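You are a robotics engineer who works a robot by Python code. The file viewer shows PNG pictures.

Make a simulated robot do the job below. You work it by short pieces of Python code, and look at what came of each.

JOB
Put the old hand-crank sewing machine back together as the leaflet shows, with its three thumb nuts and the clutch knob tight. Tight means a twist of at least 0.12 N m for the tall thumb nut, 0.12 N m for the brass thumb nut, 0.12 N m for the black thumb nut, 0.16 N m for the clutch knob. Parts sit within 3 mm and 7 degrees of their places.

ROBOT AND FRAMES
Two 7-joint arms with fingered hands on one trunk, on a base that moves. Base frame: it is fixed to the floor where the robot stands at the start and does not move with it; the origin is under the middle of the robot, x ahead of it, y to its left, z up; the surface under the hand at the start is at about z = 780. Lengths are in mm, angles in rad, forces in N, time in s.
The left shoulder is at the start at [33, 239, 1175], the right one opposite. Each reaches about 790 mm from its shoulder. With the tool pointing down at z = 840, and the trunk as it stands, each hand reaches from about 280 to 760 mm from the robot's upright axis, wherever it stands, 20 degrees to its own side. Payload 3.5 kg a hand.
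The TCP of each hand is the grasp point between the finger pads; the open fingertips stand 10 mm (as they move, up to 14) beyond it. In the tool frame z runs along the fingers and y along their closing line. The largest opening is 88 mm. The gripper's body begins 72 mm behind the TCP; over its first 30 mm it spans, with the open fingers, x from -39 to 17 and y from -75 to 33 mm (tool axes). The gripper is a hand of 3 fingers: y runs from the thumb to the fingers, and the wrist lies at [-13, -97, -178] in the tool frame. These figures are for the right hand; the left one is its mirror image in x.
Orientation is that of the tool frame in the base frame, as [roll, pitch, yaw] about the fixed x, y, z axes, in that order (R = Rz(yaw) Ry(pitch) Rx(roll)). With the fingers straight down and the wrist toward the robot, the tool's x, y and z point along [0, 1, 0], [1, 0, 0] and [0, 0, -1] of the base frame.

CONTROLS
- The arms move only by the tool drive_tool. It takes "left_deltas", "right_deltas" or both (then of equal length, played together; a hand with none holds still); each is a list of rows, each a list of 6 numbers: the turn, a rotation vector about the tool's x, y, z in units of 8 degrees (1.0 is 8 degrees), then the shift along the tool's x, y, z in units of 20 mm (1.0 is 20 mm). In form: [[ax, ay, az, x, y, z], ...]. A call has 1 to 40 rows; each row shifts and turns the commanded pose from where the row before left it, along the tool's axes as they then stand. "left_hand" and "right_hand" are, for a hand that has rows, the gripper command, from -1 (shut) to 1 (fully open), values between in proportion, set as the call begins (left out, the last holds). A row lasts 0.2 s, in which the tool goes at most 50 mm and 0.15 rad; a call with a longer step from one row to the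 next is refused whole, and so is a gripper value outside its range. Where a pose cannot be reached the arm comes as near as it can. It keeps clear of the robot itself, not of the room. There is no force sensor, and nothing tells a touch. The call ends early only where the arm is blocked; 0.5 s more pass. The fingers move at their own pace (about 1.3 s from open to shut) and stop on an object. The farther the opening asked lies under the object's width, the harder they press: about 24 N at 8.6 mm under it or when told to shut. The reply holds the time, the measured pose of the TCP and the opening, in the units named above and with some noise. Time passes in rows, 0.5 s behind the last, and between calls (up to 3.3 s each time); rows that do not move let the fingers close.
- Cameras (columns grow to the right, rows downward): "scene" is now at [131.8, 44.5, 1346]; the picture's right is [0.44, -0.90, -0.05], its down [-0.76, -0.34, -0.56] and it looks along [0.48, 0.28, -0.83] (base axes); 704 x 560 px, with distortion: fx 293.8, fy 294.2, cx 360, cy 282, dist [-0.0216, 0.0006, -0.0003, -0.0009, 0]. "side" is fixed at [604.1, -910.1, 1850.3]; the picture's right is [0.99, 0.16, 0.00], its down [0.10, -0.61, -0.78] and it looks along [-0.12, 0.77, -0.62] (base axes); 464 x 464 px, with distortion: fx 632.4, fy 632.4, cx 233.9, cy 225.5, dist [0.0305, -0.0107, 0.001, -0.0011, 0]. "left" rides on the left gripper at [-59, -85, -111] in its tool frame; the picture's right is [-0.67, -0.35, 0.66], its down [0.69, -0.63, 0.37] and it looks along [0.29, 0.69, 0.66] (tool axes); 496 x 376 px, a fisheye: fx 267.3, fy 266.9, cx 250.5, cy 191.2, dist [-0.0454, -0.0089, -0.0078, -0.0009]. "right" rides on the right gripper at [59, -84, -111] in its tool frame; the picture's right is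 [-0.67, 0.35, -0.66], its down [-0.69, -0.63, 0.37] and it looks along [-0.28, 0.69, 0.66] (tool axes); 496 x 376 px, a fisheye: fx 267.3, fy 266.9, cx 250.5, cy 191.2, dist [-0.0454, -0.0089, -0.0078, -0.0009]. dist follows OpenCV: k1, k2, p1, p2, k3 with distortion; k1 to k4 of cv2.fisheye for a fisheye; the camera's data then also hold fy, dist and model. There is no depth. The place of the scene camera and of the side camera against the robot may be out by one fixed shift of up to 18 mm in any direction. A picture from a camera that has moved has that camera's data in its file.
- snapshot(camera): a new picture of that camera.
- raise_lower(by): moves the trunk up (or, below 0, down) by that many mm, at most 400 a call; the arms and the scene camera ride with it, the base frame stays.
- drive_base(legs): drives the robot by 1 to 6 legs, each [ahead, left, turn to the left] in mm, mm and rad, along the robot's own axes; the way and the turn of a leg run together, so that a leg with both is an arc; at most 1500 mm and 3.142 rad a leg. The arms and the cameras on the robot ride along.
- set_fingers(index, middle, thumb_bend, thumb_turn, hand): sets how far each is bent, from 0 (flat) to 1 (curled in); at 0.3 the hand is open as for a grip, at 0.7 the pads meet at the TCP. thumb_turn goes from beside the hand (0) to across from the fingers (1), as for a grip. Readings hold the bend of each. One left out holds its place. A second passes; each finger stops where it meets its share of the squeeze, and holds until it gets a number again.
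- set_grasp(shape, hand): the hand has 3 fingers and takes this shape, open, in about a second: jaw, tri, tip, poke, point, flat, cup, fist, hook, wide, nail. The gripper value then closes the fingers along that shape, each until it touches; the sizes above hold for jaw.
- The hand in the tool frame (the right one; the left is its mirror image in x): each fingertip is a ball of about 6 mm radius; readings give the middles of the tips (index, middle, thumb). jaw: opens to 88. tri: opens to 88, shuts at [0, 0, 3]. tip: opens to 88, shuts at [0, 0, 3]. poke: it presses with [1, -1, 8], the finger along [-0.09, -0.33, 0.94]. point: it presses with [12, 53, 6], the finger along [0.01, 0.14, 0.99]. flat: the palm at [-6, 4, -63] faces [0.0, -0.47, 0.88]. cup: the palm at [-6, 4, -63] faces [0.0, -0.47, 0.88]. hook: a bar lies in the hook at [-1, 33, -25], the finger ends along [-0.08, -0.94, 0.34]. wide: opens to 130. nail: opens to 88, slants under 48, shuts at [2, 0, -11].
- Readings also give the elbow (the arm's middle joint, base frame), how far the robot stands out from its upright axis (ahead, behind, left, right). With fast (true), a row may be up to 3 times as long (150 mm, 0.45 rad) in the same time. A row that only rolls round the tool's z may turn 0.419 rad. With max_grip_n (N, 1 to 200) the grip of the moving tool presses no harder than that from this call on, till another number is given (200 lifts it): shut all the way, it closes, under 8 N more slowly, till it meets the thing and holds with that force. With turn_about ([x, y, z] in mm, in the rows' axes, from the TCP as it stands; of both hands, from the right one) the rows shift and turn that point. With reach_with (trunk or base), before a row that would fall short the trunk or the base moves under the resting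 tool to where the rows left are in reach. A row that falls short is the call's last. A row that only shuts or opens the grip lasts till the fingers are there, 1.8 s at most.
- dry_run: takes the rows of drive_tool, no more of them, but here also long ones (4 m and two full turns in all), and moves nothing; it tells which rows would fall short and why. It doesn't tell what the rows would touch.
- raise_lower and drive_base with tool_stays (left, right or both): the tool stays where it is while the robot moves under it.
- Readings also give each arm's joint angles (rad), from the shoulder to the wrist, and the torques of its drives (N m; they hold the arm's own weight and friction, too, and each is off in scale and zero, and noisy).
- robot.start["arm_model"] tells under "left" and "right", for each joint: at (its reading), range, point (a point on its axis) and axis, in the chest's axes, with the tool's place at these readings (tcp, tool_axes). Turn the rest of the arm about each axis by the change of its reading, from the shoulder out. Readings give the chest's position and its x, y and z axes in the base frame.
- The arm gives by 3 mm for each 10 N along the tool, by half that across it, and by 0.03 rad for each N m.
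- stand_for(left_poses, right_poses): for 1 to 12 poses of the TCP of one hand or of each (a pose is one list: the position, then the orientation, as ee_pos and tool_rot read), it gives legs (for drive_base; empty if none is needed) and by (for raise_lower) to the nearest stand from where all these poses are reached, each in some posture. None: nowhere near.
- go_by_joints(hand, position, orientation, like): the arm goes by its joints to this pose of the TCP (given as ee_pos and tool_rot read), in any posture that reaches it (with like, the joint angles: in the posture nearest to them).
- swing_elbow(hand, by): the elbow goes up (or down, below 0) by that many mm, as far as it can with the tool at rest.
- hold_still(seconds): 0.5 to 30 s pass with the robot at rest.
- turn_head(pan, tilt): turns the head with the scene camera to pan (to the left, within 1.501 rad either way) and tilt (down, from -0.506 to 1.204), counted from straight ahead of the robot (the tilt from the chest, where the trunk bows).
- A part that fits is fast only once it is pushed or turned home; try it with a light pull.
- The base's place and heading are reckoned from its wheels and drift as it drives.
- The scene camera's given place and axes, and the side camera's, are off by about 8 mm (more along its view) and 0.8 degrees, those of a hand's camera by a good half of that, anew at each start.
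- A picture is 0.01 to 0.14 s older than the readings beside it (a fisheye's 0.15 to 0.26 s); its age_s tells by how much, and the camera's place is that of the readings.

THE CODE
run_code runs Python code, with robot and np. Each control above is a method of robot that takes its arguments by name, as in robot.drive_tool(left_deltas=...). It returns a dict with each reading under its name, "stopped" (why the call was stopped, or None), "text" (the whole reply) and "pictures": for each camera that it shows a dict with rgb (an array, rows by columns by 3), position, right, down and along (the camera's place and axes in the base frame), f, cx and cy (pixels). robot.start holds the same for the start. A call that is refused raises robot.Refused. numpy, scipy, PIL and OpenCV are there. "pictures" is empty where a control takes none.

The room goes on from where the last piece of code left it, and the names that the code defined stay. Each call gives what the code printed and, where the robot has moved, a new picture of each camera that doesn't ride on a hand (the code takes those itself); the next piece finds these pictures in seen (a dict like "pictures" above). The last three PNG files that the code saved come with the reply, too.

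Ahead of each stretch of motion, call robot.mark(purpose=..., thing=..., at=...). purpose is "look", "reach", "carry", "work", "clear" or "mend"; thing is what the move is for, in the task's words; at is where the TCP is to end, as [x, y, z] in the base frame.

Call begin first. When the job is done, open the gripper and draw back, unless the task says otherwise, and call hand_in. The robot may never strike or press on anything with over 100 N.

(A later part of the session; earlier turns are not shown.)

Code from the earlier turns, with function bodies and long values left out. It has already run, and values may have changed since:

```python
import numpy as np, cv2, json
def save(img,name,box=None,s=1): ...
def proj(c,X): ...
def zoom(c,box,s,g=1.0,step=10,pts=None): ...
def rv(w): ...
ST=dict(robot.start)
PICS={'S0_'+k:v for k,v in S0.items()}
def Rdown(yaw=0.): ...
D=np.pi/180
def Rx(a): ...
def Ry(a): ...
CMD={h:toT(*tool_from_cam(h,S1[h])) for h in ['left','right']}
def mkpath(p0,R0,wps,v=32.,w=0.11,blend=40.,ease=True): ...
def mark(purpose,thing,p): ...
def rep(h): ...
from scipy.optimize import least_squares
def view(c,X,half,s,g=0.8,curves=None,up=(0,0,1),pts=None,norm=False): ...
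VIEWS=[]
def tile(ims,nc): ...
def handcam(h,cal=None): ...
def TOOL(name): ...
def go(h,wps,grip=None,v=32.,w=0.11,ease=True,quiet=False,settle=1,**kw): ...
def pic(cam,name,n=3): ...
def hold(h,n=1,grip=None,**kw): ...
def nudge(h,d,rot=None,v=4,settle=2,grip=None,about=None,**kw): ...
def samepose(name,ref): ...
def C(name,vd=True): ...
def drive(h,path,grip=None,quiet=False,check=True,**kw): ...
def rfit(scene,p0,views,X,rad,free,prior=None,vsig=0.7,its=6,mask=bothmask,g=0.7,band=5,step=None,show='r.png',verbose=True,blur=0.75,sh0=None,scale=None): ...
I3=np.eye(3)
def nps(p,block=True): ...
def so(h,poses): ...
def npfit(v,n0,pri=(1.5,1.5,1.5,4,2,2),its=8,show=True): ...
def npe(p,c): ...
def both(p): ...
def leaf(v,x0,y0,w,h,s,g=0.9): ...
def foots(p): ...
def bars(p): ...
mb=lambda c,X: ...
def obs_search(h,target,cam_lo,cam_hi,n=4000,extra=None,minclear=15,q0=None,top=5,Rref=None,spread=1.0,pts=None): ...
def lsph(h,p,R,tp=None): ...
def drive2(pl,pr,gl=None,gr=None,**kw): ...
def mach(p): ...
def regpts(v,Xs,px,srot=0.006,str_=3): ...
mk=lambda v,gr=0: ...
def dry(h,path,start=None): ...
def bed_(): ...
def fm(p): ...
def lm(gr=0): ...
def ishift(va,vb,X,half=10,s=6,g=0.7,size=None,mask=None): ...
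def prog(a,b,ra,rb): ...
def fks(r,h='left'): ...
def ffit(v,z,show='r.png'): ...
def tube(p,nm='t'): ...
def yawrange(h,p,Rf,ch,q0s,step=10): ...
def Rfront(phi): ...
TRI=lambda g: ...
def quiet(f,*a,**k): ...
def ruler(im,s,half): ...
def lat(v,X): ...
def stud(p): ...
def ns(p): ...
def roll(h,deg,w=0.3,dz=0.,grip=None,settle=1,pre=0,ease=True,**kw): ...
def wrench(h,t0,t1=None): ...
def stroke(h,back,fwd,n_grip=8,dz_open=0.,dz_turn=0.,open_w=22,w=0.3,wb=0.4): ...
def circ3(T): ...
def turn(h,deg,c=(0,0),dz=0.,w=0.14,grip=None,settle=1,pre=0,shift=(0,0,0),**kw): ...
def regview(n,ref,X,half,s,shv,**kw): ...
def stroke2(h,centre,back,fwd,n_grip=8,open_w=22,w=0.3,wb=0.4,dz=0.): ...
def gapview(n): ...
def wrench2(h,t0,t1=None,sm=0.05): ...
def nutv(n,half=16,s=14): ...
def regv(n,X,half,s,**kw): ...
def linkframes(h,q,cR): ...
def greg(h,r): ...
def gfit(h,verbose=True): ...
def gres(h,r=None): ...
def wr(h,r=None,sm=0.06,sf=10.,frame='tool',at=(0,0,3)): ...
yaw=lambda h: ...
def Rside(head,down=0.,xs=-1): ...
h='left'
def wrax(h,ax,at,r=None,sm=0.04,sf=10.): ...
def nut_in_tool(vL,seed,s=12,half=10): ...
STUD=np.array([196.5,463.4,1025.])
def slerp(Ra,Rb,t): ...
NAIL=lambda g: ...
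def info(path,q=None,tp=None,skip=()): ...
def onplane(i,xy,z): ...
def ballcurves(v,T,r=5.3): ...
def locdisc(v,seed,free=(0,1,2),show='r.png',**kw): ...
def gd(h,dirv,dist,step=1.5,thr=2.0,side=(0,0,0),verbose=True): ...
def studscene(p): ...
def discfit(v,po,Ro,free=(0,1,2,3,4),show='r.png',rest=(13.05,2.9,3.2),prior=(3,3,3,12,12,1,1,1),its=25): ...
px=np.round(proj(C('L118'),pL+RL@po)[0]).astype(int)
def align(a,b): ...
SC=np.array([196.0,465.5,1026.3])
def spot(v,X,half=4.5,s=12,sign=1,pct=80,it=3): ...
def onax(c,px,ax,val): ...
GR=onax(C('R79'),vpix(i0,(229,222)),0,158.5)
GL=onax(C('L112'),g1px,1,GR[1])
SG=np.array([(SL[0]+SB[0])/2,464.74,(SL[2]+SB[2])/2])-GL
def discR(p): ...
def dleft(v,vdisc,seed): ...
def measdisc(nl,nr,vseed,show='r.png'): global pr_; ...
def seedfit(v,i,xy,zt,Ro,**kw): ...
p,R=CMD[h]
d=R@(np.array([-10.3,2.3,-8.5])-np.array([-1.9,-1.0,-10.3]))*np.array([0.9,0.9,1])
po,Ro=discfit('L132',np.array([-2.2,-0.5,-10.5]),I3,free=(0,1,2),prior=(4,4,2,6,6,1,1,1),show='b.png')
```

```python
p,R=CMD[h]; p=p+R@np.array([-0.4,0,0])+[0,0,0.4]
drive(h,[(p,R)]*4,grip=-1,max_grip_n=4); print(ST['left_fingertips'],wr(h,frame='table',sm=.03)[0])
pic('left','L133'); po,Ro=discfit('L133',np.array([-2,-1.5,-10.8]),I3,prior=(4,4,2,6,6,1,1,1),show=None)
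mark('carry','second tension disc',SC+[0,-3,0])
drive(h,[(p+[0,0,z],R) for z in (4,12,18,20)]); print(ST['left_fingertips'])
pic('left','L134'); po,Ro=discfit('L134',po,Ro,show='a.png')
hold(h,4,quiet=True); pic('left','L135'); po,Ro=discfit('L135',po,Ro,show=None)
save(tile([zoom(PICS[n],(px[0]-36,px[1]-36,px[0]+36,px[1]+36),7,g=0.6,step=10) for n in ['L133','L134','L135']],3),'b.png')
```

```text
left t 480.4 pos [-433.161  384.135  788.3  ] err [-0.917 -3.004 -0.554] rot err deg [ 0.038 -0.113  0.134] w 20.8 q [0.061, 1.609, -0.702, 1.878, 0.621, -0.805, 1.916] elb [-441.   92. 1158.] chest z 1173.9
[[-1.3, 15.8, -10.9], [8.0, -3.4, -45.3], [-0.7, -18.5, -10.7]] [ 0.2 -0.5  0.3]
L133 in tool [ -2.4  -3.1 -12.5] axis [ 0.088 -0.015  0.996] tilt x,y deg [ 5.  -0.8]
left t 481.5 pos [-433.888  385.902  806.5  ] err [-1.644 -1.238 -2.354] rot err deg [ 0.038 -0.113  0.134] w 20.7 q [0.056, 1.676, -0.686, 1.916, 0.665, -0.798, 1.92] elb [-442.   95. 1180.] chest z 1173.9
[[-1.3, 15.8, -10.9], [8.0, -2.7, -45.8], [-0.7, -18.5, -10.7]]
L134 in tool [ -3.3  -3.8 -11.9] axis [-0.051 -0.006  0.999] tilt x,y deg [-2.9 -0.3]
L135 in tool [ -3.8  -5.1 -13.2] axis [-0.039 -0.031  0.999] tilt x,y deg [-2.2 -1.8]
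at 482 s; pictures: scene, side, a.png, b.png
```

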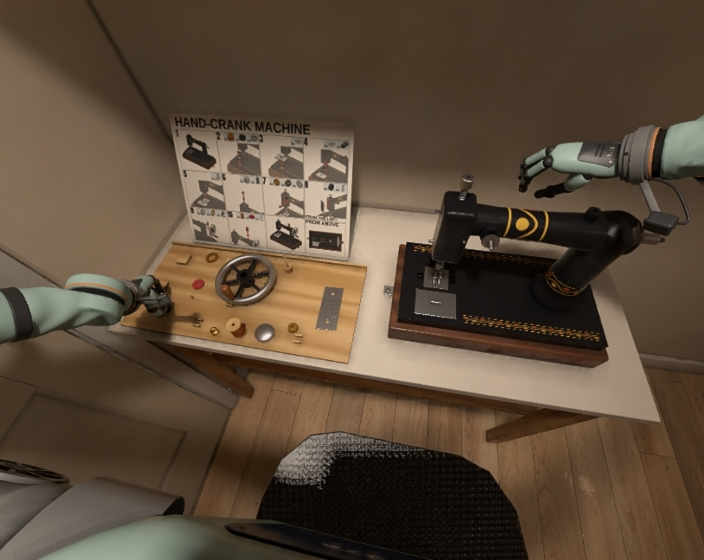

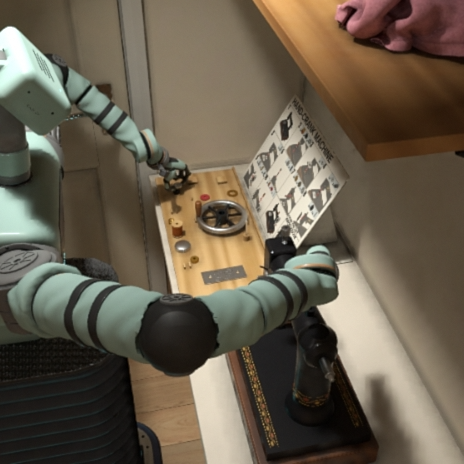

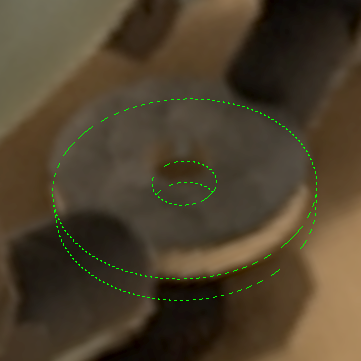

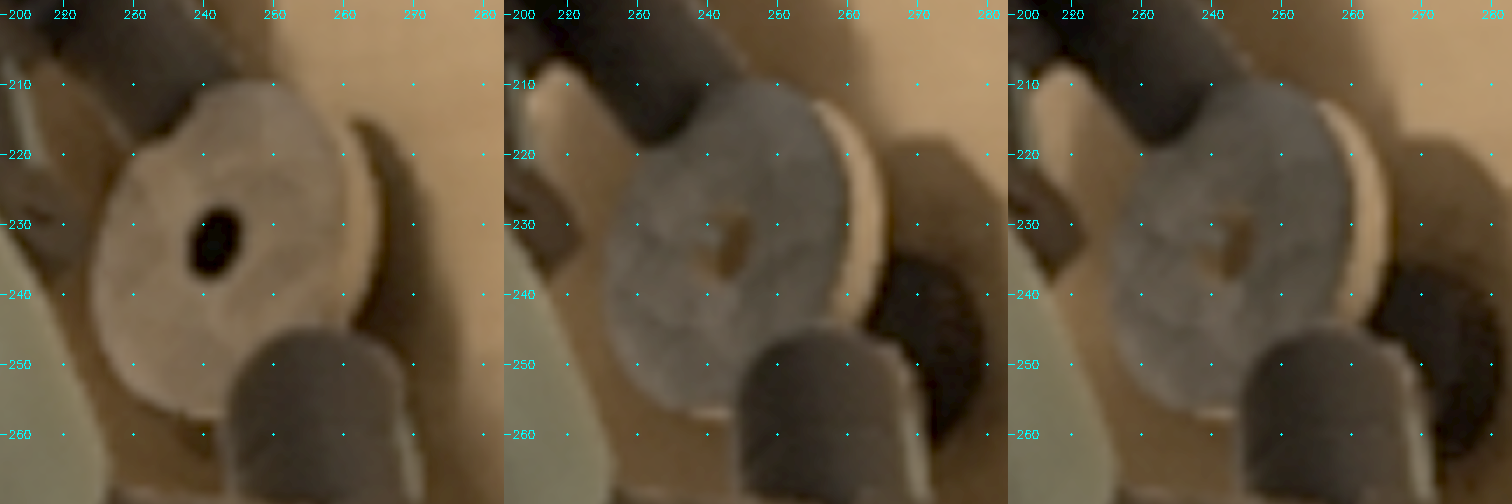

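```python
po,Ro=discfit('L135',np.array([-1.3,-1.3,-11.3]),Ry(-7*D),prior=(2,2,1,6,6,1,1,1),show='a.png')
a=Ro[:,2]; Rp=Rfront(115)@align(a,[0,0,1]); SC2=PICS['L123']['cmd'][0]+PICS['L123']['cmd'][1]@np.array([-1.8,-2.0,-10.8]); SC2[1]=465.3; SC2+=[-0.1,0,-0.4]; print(SC2)
Pt=SC2+[0,-7.5,0]-Rp@po
p0,R0=CMD[h]
pc=mkpath(p0,R0,[(p0+[35,30,75],R0),(np.array([-170,500,900.]),slerp(R0,Rp,0.12)),(np.array([0,480,935.]),slerp(R0,Rp,0.42)),(Pt+[-60,-18,-14],slerp(R0,Rp,0.88)),(Pt,Rp,14)],v=34,w=0.1)
info(pc,tp=NAIL(35)); print(dry(h,pc+[pc[-1]]))
```

```text
L135 in tool [ -1.1  -1.5 -11.1] axis [-0.107 -0.004  0.994] tilt x,y deg [-6.1 -0.2]
[ 195.55  465.3  1026.1 ]
38 ok True [ 2.1   0.27 -2.08  2.1   0.52 -1.68  0.99] mg 0.25 (row 19, q6) min|q6| 0.81 elb [ -56.  364. 1288.]
clear: [('tenstud', (5.4, 'index', 35)), ('guide', (18.3, 'thumb', 35)), ('head', (24.4, 'index', 26)), ('tenboss', (25.5, 'thumb', 37))] | IK fail [] q end [ 2.096  0.267 -2.076  2.103  0.524 -1.675  0.985] mg 0.25
every row is in reach
at 482 s; pictures: scene, side, a.png
```

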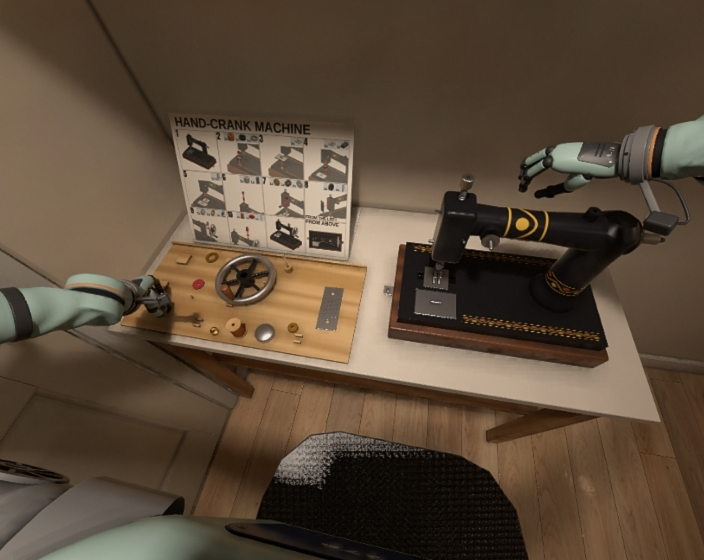

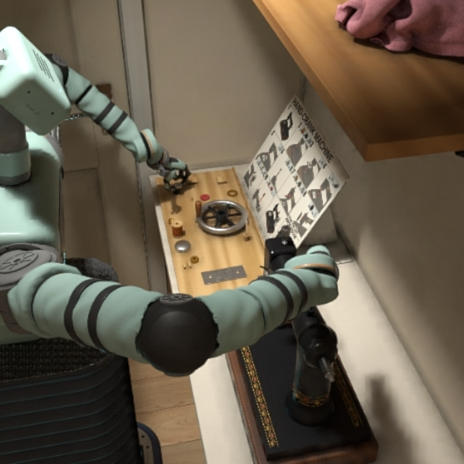

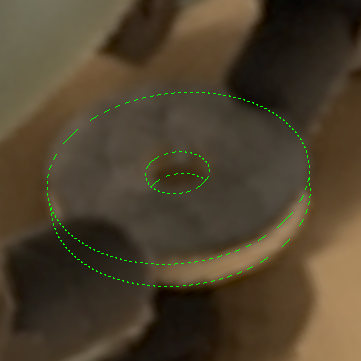

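```python
pc=mkpath(p0,R0,[(p0+[35,30,75],R0),(np.array([-170,500,900.]),slerp(R0,Rp,0.12)),(np.array([0,480,935.]),slerp(R0,Rp,0.42)),(Pt+[-60,-24,-14],slerp(R0,Rp,0.88)),(Pt+[-8,-10,-1],Rp,18),(Pt,Rp,10)],v=34,w=0.1)
info(pc,tp=NAIL(35)); mark('carry','second tension disc',Pt)
drive(h,pc+[pc[-1]]); print(ST['left_fingertips'])
pic('left','L136'); pic('right','R88'); samepose('R88','R52')
save(tile([ruler(view(n,STUD,32,10,norm=99.5),10,32) for n in ['R88','L136']],2),'a.png')
```

```text
38 ok True [ 2.1   0.26 -2.08  2.1   0.53 -1.68  0.99] mg 0.25 (row 19, q6) min|q6| 0.81 elb [ -55.  363. 1289.]
clear: [('tenstud', (9.4, 'index', 35)), ('guide', (20.0, 'thumb', 37)), ('tenboss', (25.5, 'thumb', 37)), ('head', (27.1, 'index', 24))] | IK fail [] q end [ 2.101  0.264 -2.08   2.103  0.525 -1.675  0.991] mg 0.25
left t 491.2 pos [ 196.538  467.684 1027.5  ] err [-1.429 -1.07  -0.036] rot err deg [-0.221 -0.09   0.173] w 19.3 q [2.115, 0.271, -2.072, 2.126, 0.545, -1.693, 0.998] elb [ -57.  363. 1290.] chest z 1170.5
[[-1.9, 15.1, -10.2], [8.0, -2.7, -45.8], [-0.9, -16.8, -12.2]]
at 491 s; pictures: scene, side, a.png
```

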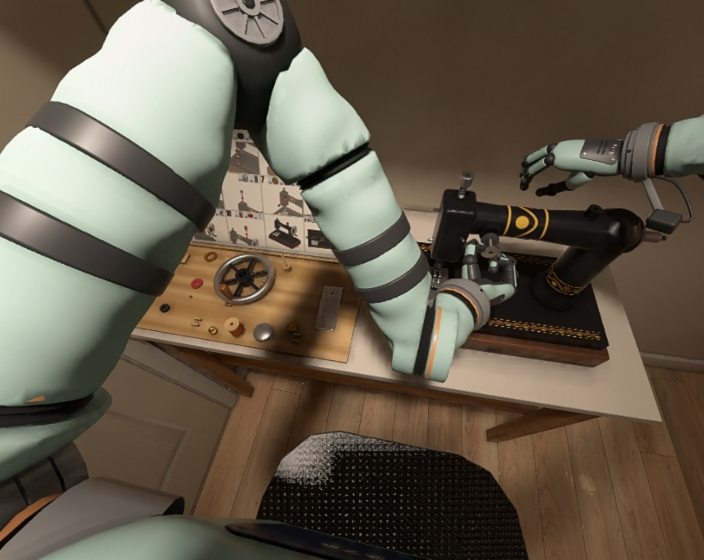

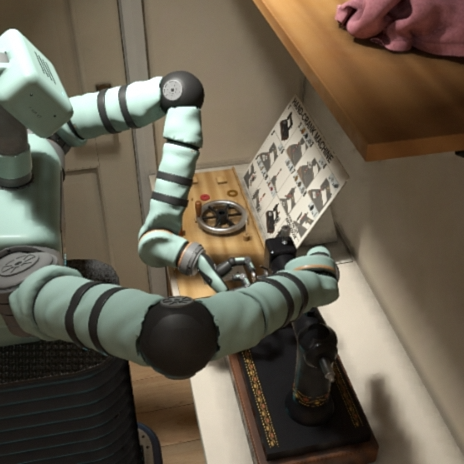

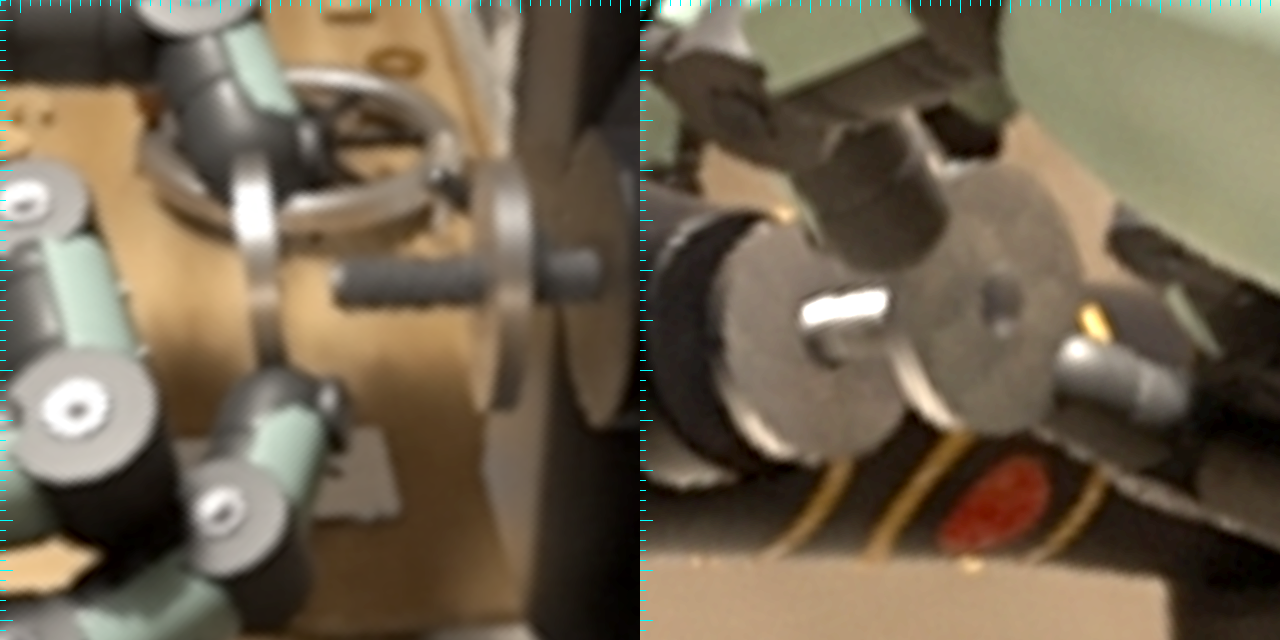

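```python
def guideL(v):
    gp=spot(v,onax(C(v),proj(C(v),GL)[0],1,GR[1]),3.4,it=5); return onax(C(v),gp,1,GR[1])
def measfront(nl,nr,dims,po,vseed,tilt=(0,0),show=True,take=True,extra=None,freeR=(1,2,3,4),rad=None):
    """dims=(r,half height,ri); po: middle of the part in the left tool"""
    if take: pic('left',nl); pic('right',nr); samepose(nr,'R52')
    rad=rad or dims[0]+5
    s=ishift('R79',nr,[200,497,1029],half=(10,18))[0]      # wobble of the right camera
    ca=C('R79'); a_=np.array([200,497,1029.])-ca['position']; a_/=np.linalg.norm(a_); ex=np.cross(a_,[0,0,1.]); ex/=np.linalg.norm(ex); ey=np.cross(a_,ex); w=ex*s[0]+ey*s[1]
    S_=np.array([196.5,464.744,1028.895])+w
    ring=lambda p:[('c',np.array(p[:3]),Rx(-90*D)@Rx(p[3]*D)@Ry(p[4]*D),tuple(dims),'d')]
    sc=lambda p:studscene([S_[0],S_[1],S_[2],2.76,26.14,14.75])[:1]+ring(p)
    X0=S_+[0,vseed,0]
    a=quiet(rfit,sc,np.r_[X0,tilt],[nr],X0,rad,list(freeR),prior=[3,3,2,8,8],vsig=0,blur=0.6,its=20,mask=lm(1),show='a.png' if show else None)
    dv=a[1]-S_[1]; G=guideL(nl); T=G+SG; pt_,Rt_=TOOL(nl); seed=onax(C(nl),proj(C(nl),pt_+Rt_@po)[0],1,T[1]+dv)
    b=quiet(rfit,ring,np.r_[seed,a[3:5]],[nl],seed,rad,[0,2],prior=[3,3,3,8,8],vsig=0,blur=0.6,its=20,mask=lm(1),show='b.png' if show else None)
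    off=b[:3]-T
    print('right: dv %.2f perp %.2f tilt'%(dv,(a[2]-S_[2])*0.86),a[3:5].round(1),'wobble',s.round(1),'| left off',off.round(2),'perp %.2f'%(-0.52*off[0]+0.86*off[2]),'in tool',(Rt_.T@(b[:3]-pt_)).round(1),'G',G.round(1)); return off,a
off,a_=measfront('L136','R88',(13.05,1.45,3.2),po,-7.5,take=False)
```

```text
right: dv -7.02 perp -0.06 tilt [ 3.9 -2.9] wobble [-0.  0.] | left off [ 0.85 -7.02  0.92] perp 0.35 in tool [-0.7  0.1 -9.7] G [ 156.3  479.7 1018.3]
at 491 s; pictures: a.png, b.png
```

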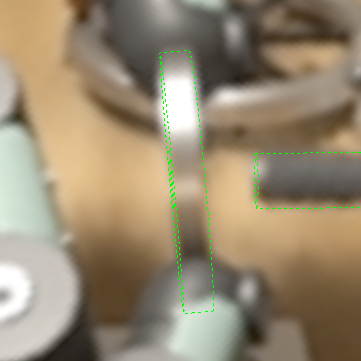

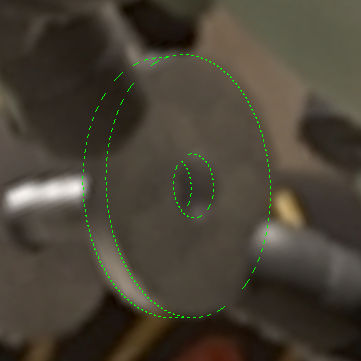

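```python
nudge(h,[-0.6,3.6,-0.9],settle=1,quiet=True)
off,a_=measfront('L137','R89',(13.05,1.45,3.2),po,-3.6,tilt=a_[3:5])
```

```text
right: dv -5.37 perp -0.49 tilt [-2.  -6.5] wobble [0.  0.1] | left off [-2.46 -5.37 -0.01] perp 1.28 in tool [ -2.2  -2.6 -11.2] G [ 159.2  479.7 1017.1]
at 492 s; pictures: scene, side, a.png, b.png
```

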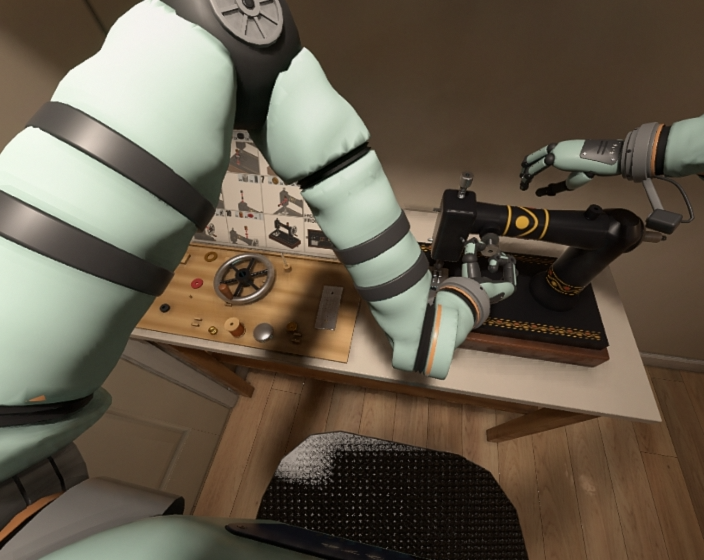

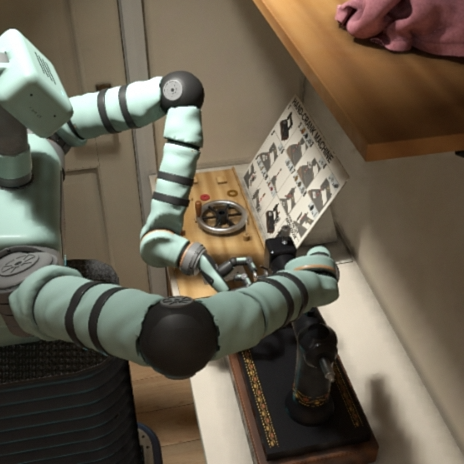

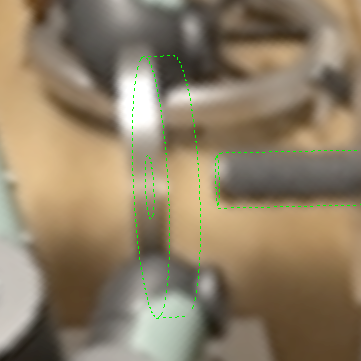

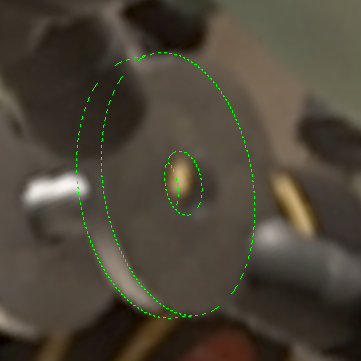

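```python
rep(h); print(ST['left_fingertips'],wr(h,frame='table',sm=.03)[0])
pic('left','L138'); pic('right','R90'); samepose('R90','R52')
save(tile([ruler(view(n,STUD,24,10,norm=99.5),10,24) for n in ['R88','R89','R90','L136','L137','L138']],3),'c.png')
off,a_=measfront('L138','R90',(13.05,1.45,3.2),po,-7.0,tilt=(3.9,-2.9),take=False)
```

```text
left t 491.7 pos [ 196.665  470.306 1026.2  ] err [-0.702 -2.048 -0.436] rot err deg [-0.207 -0.035  0.287] w 19.3 q [2.115, 0.272, -2.075, 2.114, 0.536, -1.679, 0.995] elb [ -58.  363. 1290.] chest z 1170.5
[[-1.9, 15.1, -10.2], [8.0, -2.7, -45.8], [-0.9, -16.8, -12.2]] [ 0.2  0.6 -0.2]
right: dv -7.38 perp 3.81 tilt [ 1.3 -2.2] wobble [0.  0.1] | left off [-3.24 -7.38 -0.06] perp 1.64 in tool [ -2.4  -3.3 -13.2] G [ 159.2  479.7 1017.1]
at 492 s; pictures: c.png, a.png, b.png
```

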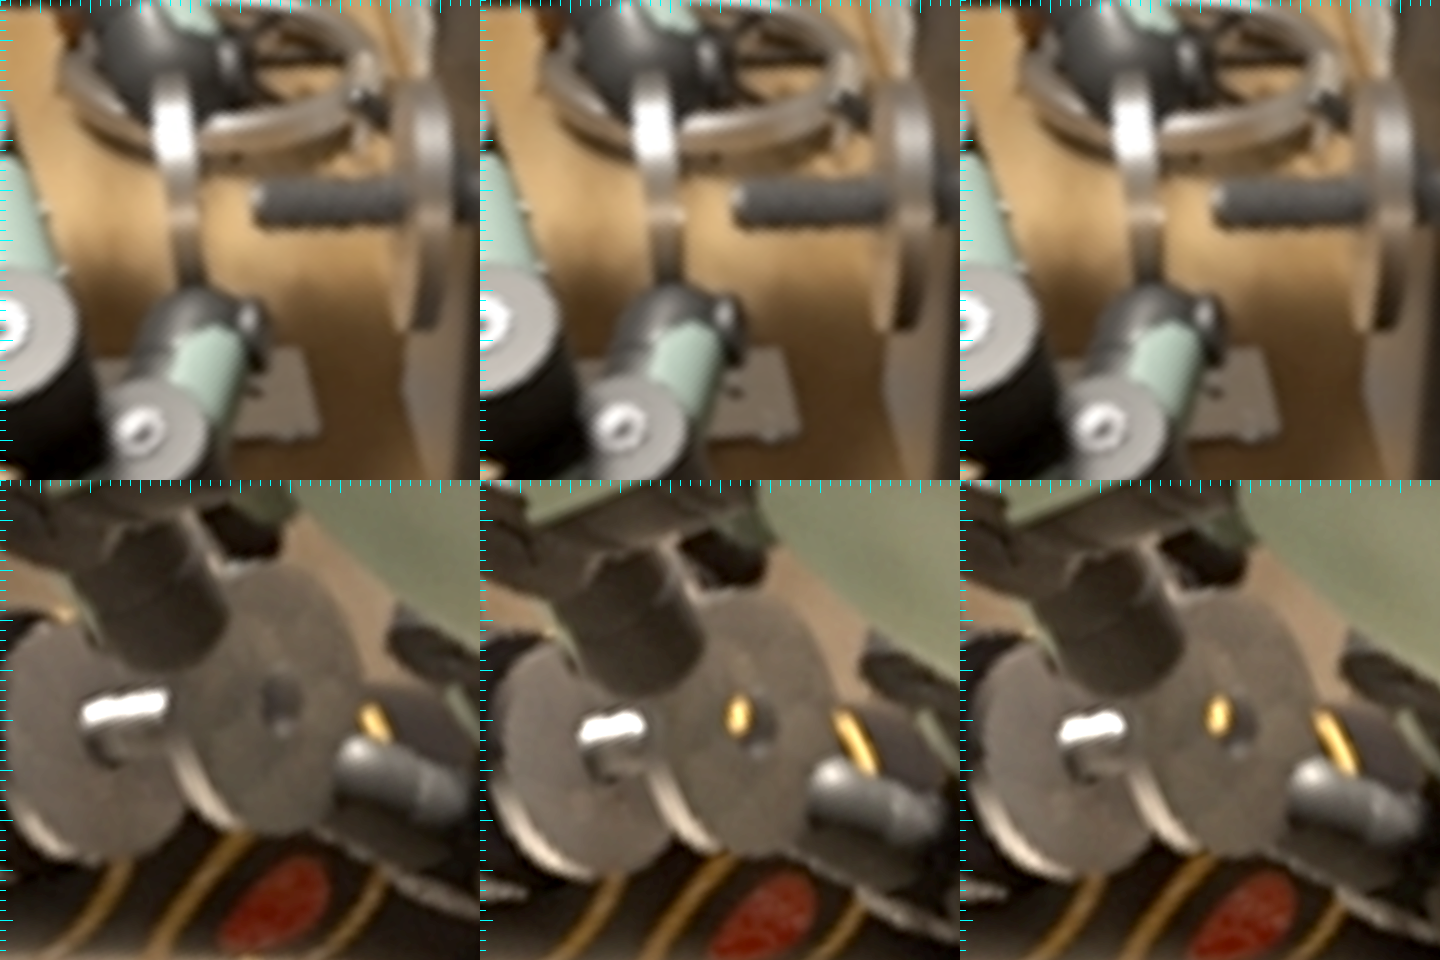

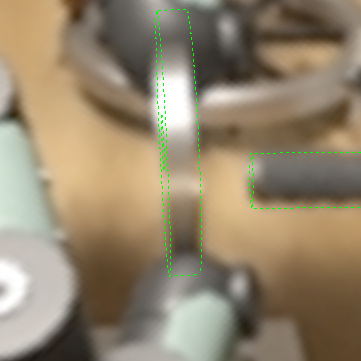

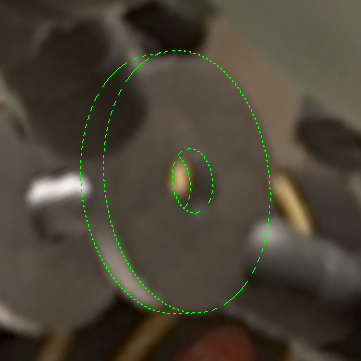

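```python
def rawshift(va,vb,px,half=8,srch=10,s=4):
    A=zoom(PICS[va],(px[0]-half,px[1]-half,px[0]+half,px[1]+half),s,g=0.7,step=0).astype(np.float32).mean(2)
    B=zoom(PICS[vb],(px[0]-half-srch,px[1]-half-srch,px[0]+half+srch,px[1]+half+srch),s,g=0.7,step=0).astype(np.float32).mean(2)
    r=cv2.matchTemplate(B,A,cv2.TM_CCOEFF_NORMED); y,x=np.unravel_index(r.argmax(),r.shape); f=lambda a,b,c:0.5*(a-c)/(a-2*b+c)
    if 0<x<r.shape[1]-1 and 0<y<r.shape[0]-1: x,y=x+f(*r[y,x-1:x+2]),y+f(*r[y-1:y+2,x])
    return np.array([x/s-srch,y/s-srch]),round(float(r.max()),3)
cL=C('L136'); pts={'guide':guideL('L136'),'disc1 low':np.array([189,481,1015.]),'stud':np.array([193,480,1025.]),'red':np.array([235,497,1012.]),'nut':np.array([144,530,1080.]),'foot':np.array([144,525,875.]),'pinlo':np.array([114,520,964.])}
Xs_=[];px_=[]
for k,X_ in pts.items():
    p_=proj(cL,X_)[0]; sft,qq=rawshift('L136','L138',p_,half=7); print(k,p_.round(),sft.round(2),qq)
    if qq>0.9: Xs_.append(X_); px_.append(p_+sft)
pt_,Rt_=TOOL('L136'); dcen=pt_+Rt_@po
def mv(d):
    c=dict(cL); Q=rv(d[:3]); c['position']=dcen+Q@(cL['position']-dcen)+d[3:]
    for k in ['right','down','along']: c[k]=Q@cL[k]
    return np.r_[(proj(c,np.array(Xs_))-np.array(px_)).ravel()/0.3,d[:3]/0.02,d[3:]/5]
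s_=least_squares(mv,np.zeros(6)); print('rot deg',s_.x[:3]/D,'shift',s_.x[3:],s_.fun.round(1))
print('right',ishift('R88','R90',[212,457,1020],half=(9,10)),ishift('R88','R90',[182,455,1036],half=(8,7)),ishift('R88','R90',[196.5,478,1029],half=(14,5)))
```

```text
guide [325. 255.] [-3.79 -0.17] 0.975
disc1 low [287. 227.] [-3.49 -0.73] 0.956
stud [274. 239.] [-3.27 -0.28] 0.988
red [261. 205.] [-1.35 -0.58] 0.961
nut [332. 347.] [-1.8   0.45] 0.851
foot [433.  80.] [-1.8 -0.2] 0.969
pinlo [447. 202.] [-2.37  0.  ] 0.995
rot deg [ 0.054 -0.192 -0.385] shift [-2.002  0.611 -0.603] [-0.9 -0.8  1.3  1.   0.9 -0.9 -1.7  0.9  0.8 -0.5 -0.2  0.2  0.  -0.2 -0.3 -0.4  0.1 -0.1]
right (array([-0.147, -0.307]), 0.99) (array([-0.022, -0.121]), 0.996) (array([0.084, 0.048]), 0.991)
at 492 s; pictures: none, as the robot has not moved
```

```python
def frontoff(nl,dv,po):
    pt_,Rt_=TOOL(nl); dc=pt_+Rt_@po; gp=proj(C(nl),guideL(nl))[0]
    G=onax(C(nl),gp,1,dc[1]-dv-SG[1]); return dc-(G+SG)
def poray(po,zt):
    c=handcam('left')['position']; return c+(po-c)*(zt-c[2])/(po[2]-c[2])
po1=poray(np.array([-0.7,0.1,-9.7]),-11.1); print(po1,poray(np.array([-2.4,-3.3,-13.2]),-11.1))
print('L136',frontoff('L136',-7.1,po1),'L138',frontoff('L138',-7.25,po1))
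pA=poray(np.array([-2.3,-2.2,-10.8]),-10.8); print('disc1: L120',frontoff('L120',-5.75,pA),'L121',frontoff('L121',-4.06,pA))
```

```text
[ -1.495  -1.085 -11.1  ] [ -1.201  -1.532 -11.1  ]
L136 [ 0.125 -7.1    0.714] L138 [-1.952 -7.25  -0.263]
disc1: L120 [ 0.258 -5.75  -0.976] L121 [-0.375 -4.06   0.16 ]
at 492 s; pictures: none, as the robot has not moved
```

```python
po1=np.array([-1.35,-1.3,-11.1])
nudge(h,[1.6,3.4,-0.3],settle=1,quiet=True)
pic('left','L139'); pic('right','R91'); samepose('R91','R52')
s1=ishift('R88','R91',[212,457,1020],half=(9,10)); s2=ishift('R88','R91',[182,455,1036],half=(8,7)); s3=ishift('R88','R91',[196.5,478,1029],half=(10,5)); print(s1,s2,s3)
dv=-7.1+(s1[0][0]*0.92+s2[0][0]*1.08)/2-s3[0][0]; print('dv',dv,'perp',-((s1[0][1]+s2[0][1])/2-s3[0][1]),frontoff('L139',dv,po1))
save(tile([ruler(view(n,STUD,24,12,norm=99.5),12,24) for n in ['R91','L139']],2),'a.png')
```

```text
(array([3.815, 0.185]), 0.971) (array([4.153, 0.498]), 0.879) (array([ 0.101, -0.   ]), 0.991)
dv -3.2036730557680126 perp -0.34182103773734207 [-1.288 -3.204  0.231]
at 492 s; pictures: scene, side, a.png
```

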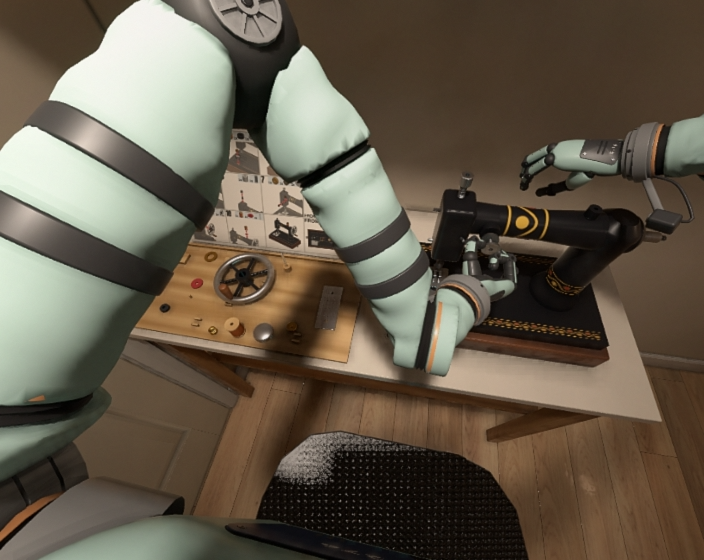

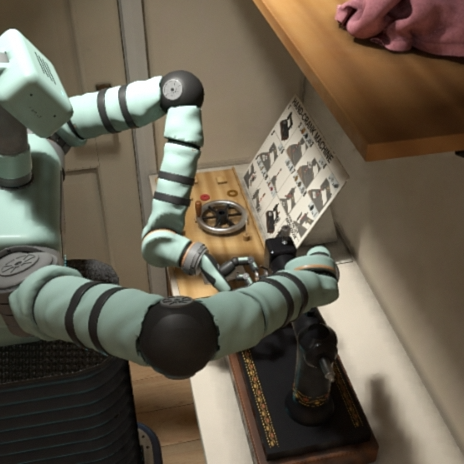

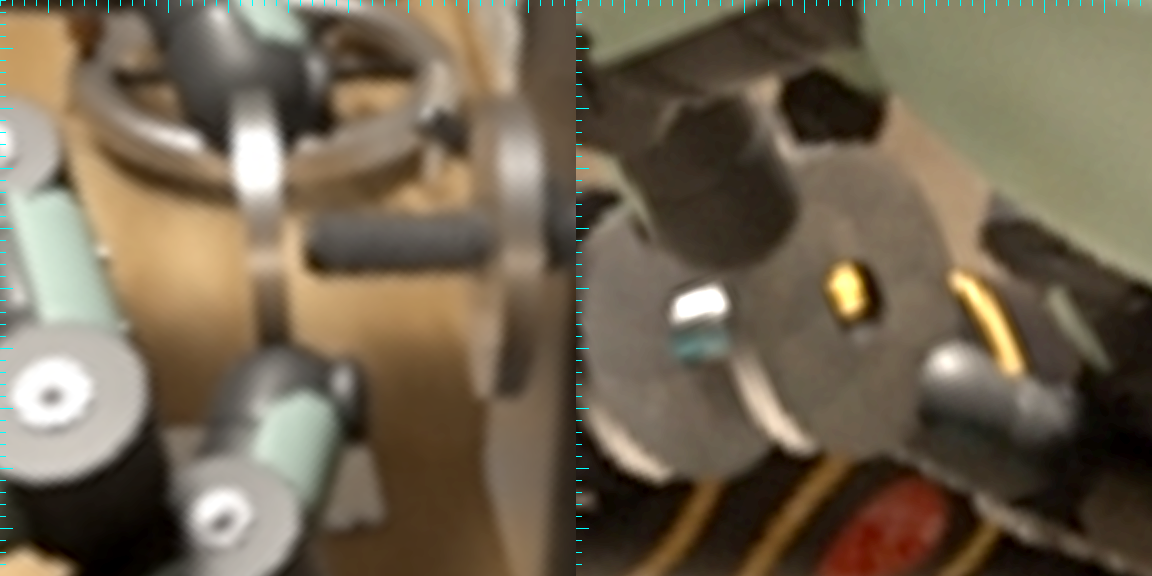

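```python
def chk(nl,nr,po,ref='R88',dv0=-7.1):
    pic('left',nl); pic('right',nr); samepose(nr,'R52')
    im=tile([ruler(view(n,STUD,24,12,norm=99.5),12,24) for n in [nr,nl]],2); save(im,'a.png')
nudge(h,[0.85,0.9,-0.55],settle=1,quiet=True); chk('L140','R92',po1)
s1=ishift('R91','R92',[212,461,1020],half=(9,10)); s3=ishift('R91','R92',[196.5,478,1029],half=(10,5)); dv2=dv+s1[0][0]*0.92-s3[0][0]; print(s1,s3,frontoff('L140',dv2,po1))
```

```text
(array([3.62 , 1.081]), 0.961) (array([ 0.052, -0.016]), 0.975) [ 0.422  0.075 -0.186]
at 493 s; pictures: scene, side, a.png
```

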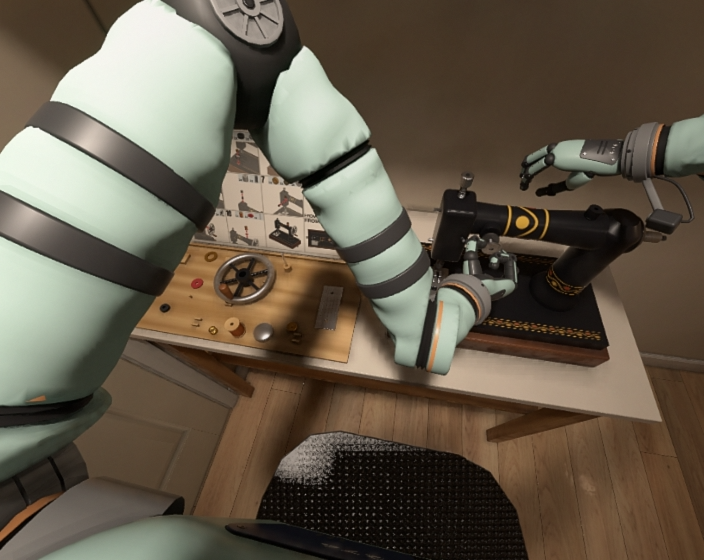

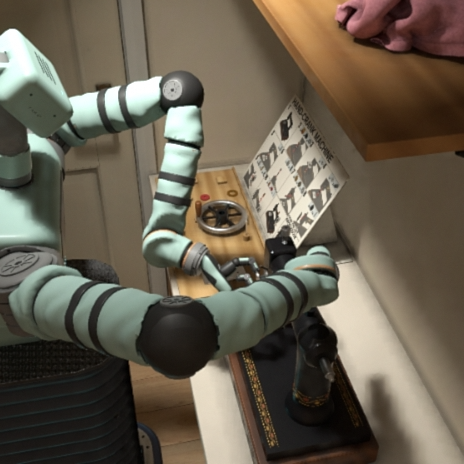

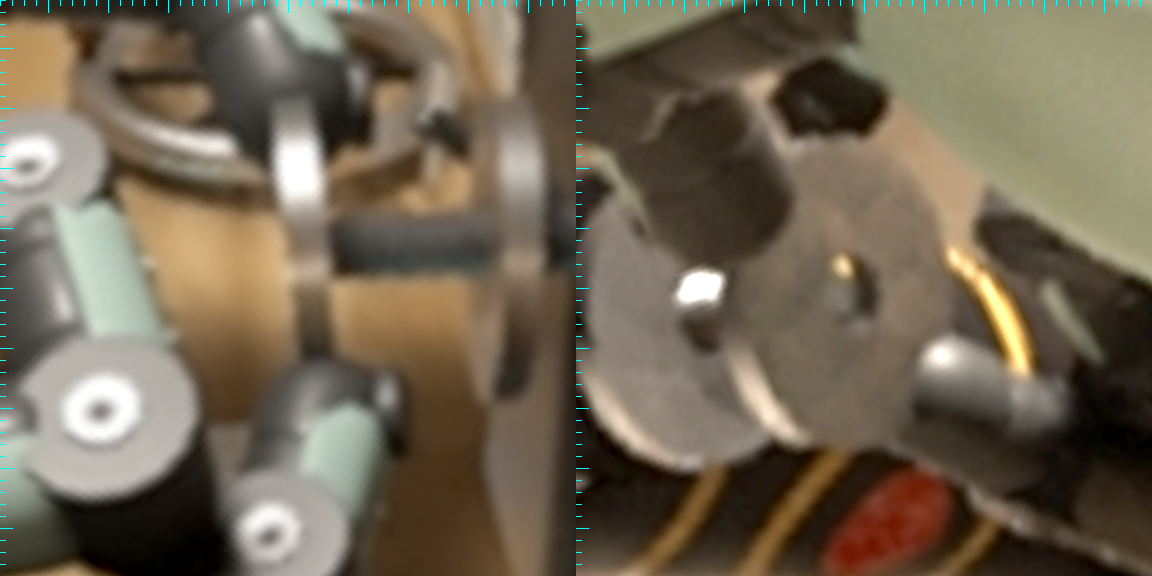

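```python
mark('work','second tension disc',CMD[h][0]+[0,18,0])
gd(h,[0,1,0],5,2.5,thr=2.2)
chk('L141','R93',po1)
```

```text
s 2.5 cmd [ 199.8  479.2 1025.8] err [-2.5 -1.3  1.1] F [-2.6 -2.   1.8] [-1.9, 15.1, -10.2] [-0.9, -16.8, -12.2]
  s 5.0 cmd [ 199.8  481.7 1025.8] err [-3.1 -1.7 -0.7] F [-1.7 -0.1  2.4] [-1.9, 15.1, -10.2] [-1.0, -17.2, -10.6]
at 494 s; pictures: scene, side, a.png
```

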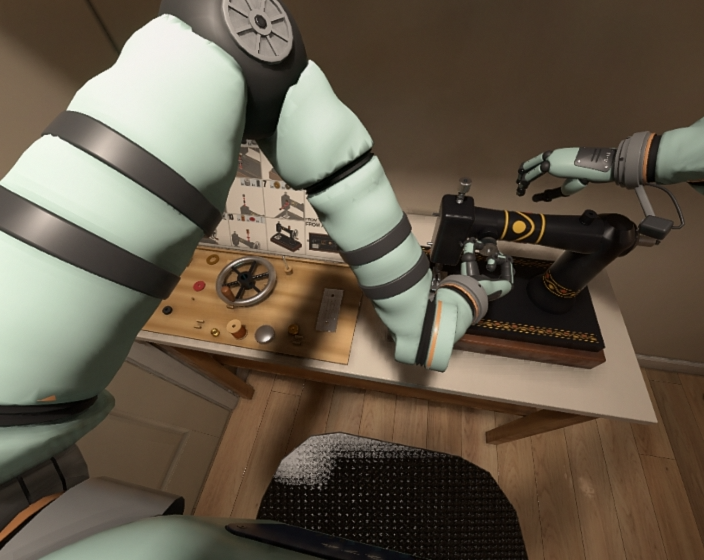

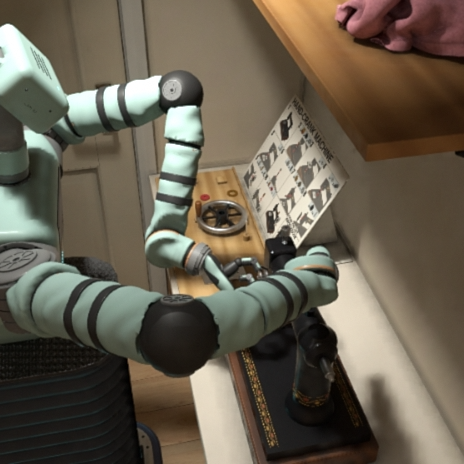

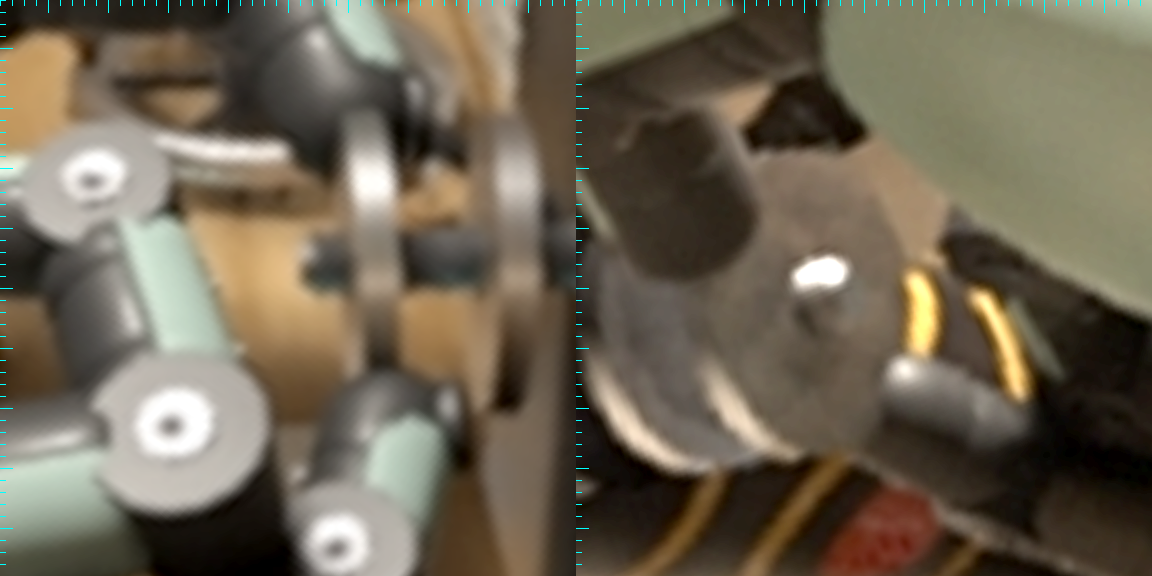

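```python
gd(h,[0,1,0],13,3.25,thr=3.0,side=(-0.4,0,0.5))
pic('left','L142'); pic('right','R94'); samepose('R94','R52')
save(tile([ruler(view(n,STUD+[0,12,0],24,12,norm=99.5),12,24) for n in ['R94','L142']],2),'a.png')
```

```text
s 3.2 cmd [ 199.4  484.9 1026.3] err [-1.3 -1.5 -0.3] F [-2.4 -0.6  1. ] [-2.2, 15.5, -10.7] [-1.0, -17.2, -10.6]
  s 6.5 cmd [ 199.4  488.2 1026.3] err [-2.   0.2  1.7] F [-1.3 -0.8 -0.1] [-2.2, 15.5, -10.7] [-2.1, -17.1, -10.6]
  s 9.8 cmd [ 199.4  491.4 1026.3] err [-2.3  1.3  0.9] F [ 0.8  1.4 -0.6] [-2.2, 15.5, -10.7] [-2.1, -17.1, -10.6]
  s 13.0 cmd [ 199.4  494.7 1026.3] err [-2.4 -1.4  1.2] F [-2.  -3.8 -0.1] [-2.0, 15.8, -10.0] [-2.2, -17.6, -11.1]
at 496 s; pictures: scene, side, a.png
```

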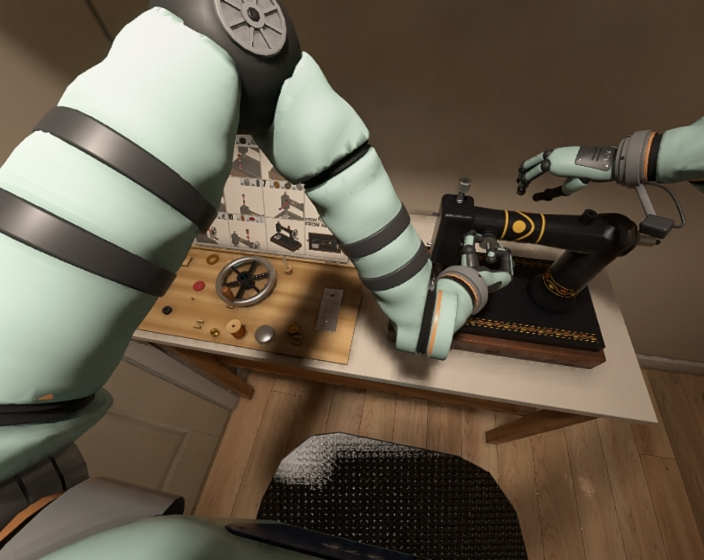

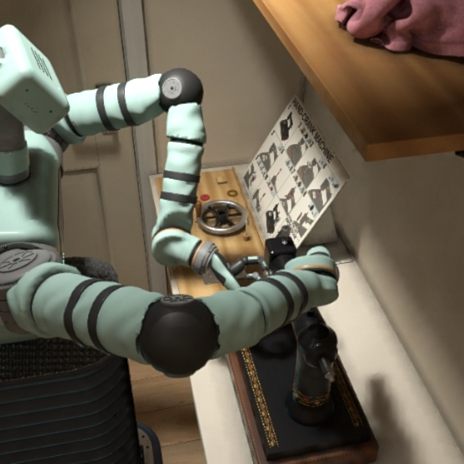

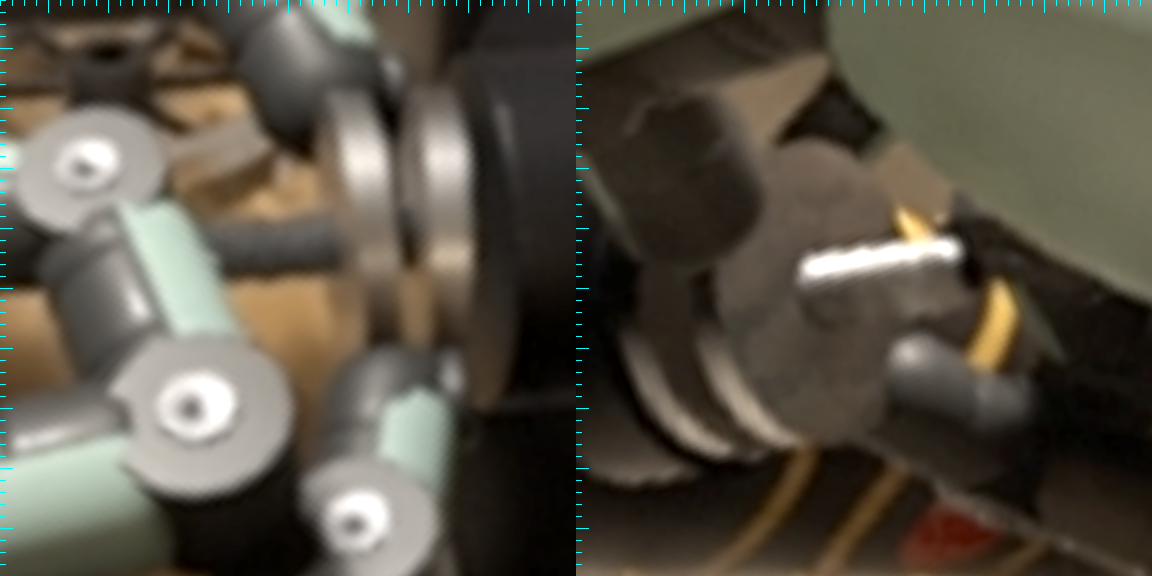

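```python
pq=rfit(tube,[-301,351,788,0,0,7.9,12,6.3],['L87','L86','L78'],[-301,351,794],14,[0,1,5,6,7],prior=[3,3,1,1,1,1,3,1],vsig=1.0,blur=0.6,mask=lm(1),its=25,show='a.png')
TS=pq[:3].copy()
p0,R0=CMD[h]; Rg=Rdown(20*D); pr0=p0+[0,-48,0]
pa=mkpath(p0,R0,[(p0+[0,-25,0],R0,12),(pr0+[-22,0,-4],slerp(R0,Rg,0.06))],v=25,w=0.1)
Pg=TS+[0,0,pq[6]+14]
pb=mkpath(*pa[-1],[(np.array([100,442,1000.]),slerp(R0,Rg,0.24)),(np.array([0,480,930.]),slerp(R0,Rg,0.6)),(np.array([-150,490,895.]),slerp(R0,Rg,0.9)),(np.array([-290,400,890.]),Rg),(Pg+[0,3,40],Rg),(Pg,Rg,18)],v=42,w=0.13)
q=info(pa,tp=NAIL(50),skip=('tenboss',)); q=info(pb,q,tp=TRI(40)); print(dry(h,pa+pb))
```

```text
rfit [-301.465  350.385  788.       0.       0.       8.141   10.235    6.264] 
  sd [0.588 0.569 0.043 0.18  0.05 ] last step 0.04 sig [np.float64(8.3), np.float64(8.1), np.float64(13.2)] sh [[0.8, -0.1, 0.3], [-0.8, 0.5, -0.6], [0.1, -0.3, 1.3]]
6 ok True [ 1.97  0.29 -2.01  2.18  0.63 -1.93  1.11] mg 0.34 (row 5, q4) min|q6| 1.57 elb [ -69.  374. 1260.]
clear: [('tenstud', (4.3, 'middle', 0)), ('head', (6.7, 'thumb', 0)), ('arm', (9.7, 'thumb', 0)), ('guide', (11.8, 'thumb', 0))] | IK fail [] q end [ 1.968  0.286 -2.008  2.175  0.632 -1.926  1.111] mg 0.34
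27 ok True [ 0.59  1.69 -1.37  2.28  0.39 -1.02  2.22] mg 0.16 (row 22, q4) min|q6| 1.01 elb [-434.  127. 1197.]
clear: [('tenstud', (5.7, 'middle', 0)), ('crank', (12.0, 'index', 21)), ('tray', (15.0, 'index', 26)), ('guide', (16.9, 'middle', 2))] | IK fail [] q end [ 0.592  1.689 -1.369  2.282  0.385 -1.021  2.219] mg 0.16
every row is in reach
at 496 s; pictures: scene, side, a.png
```

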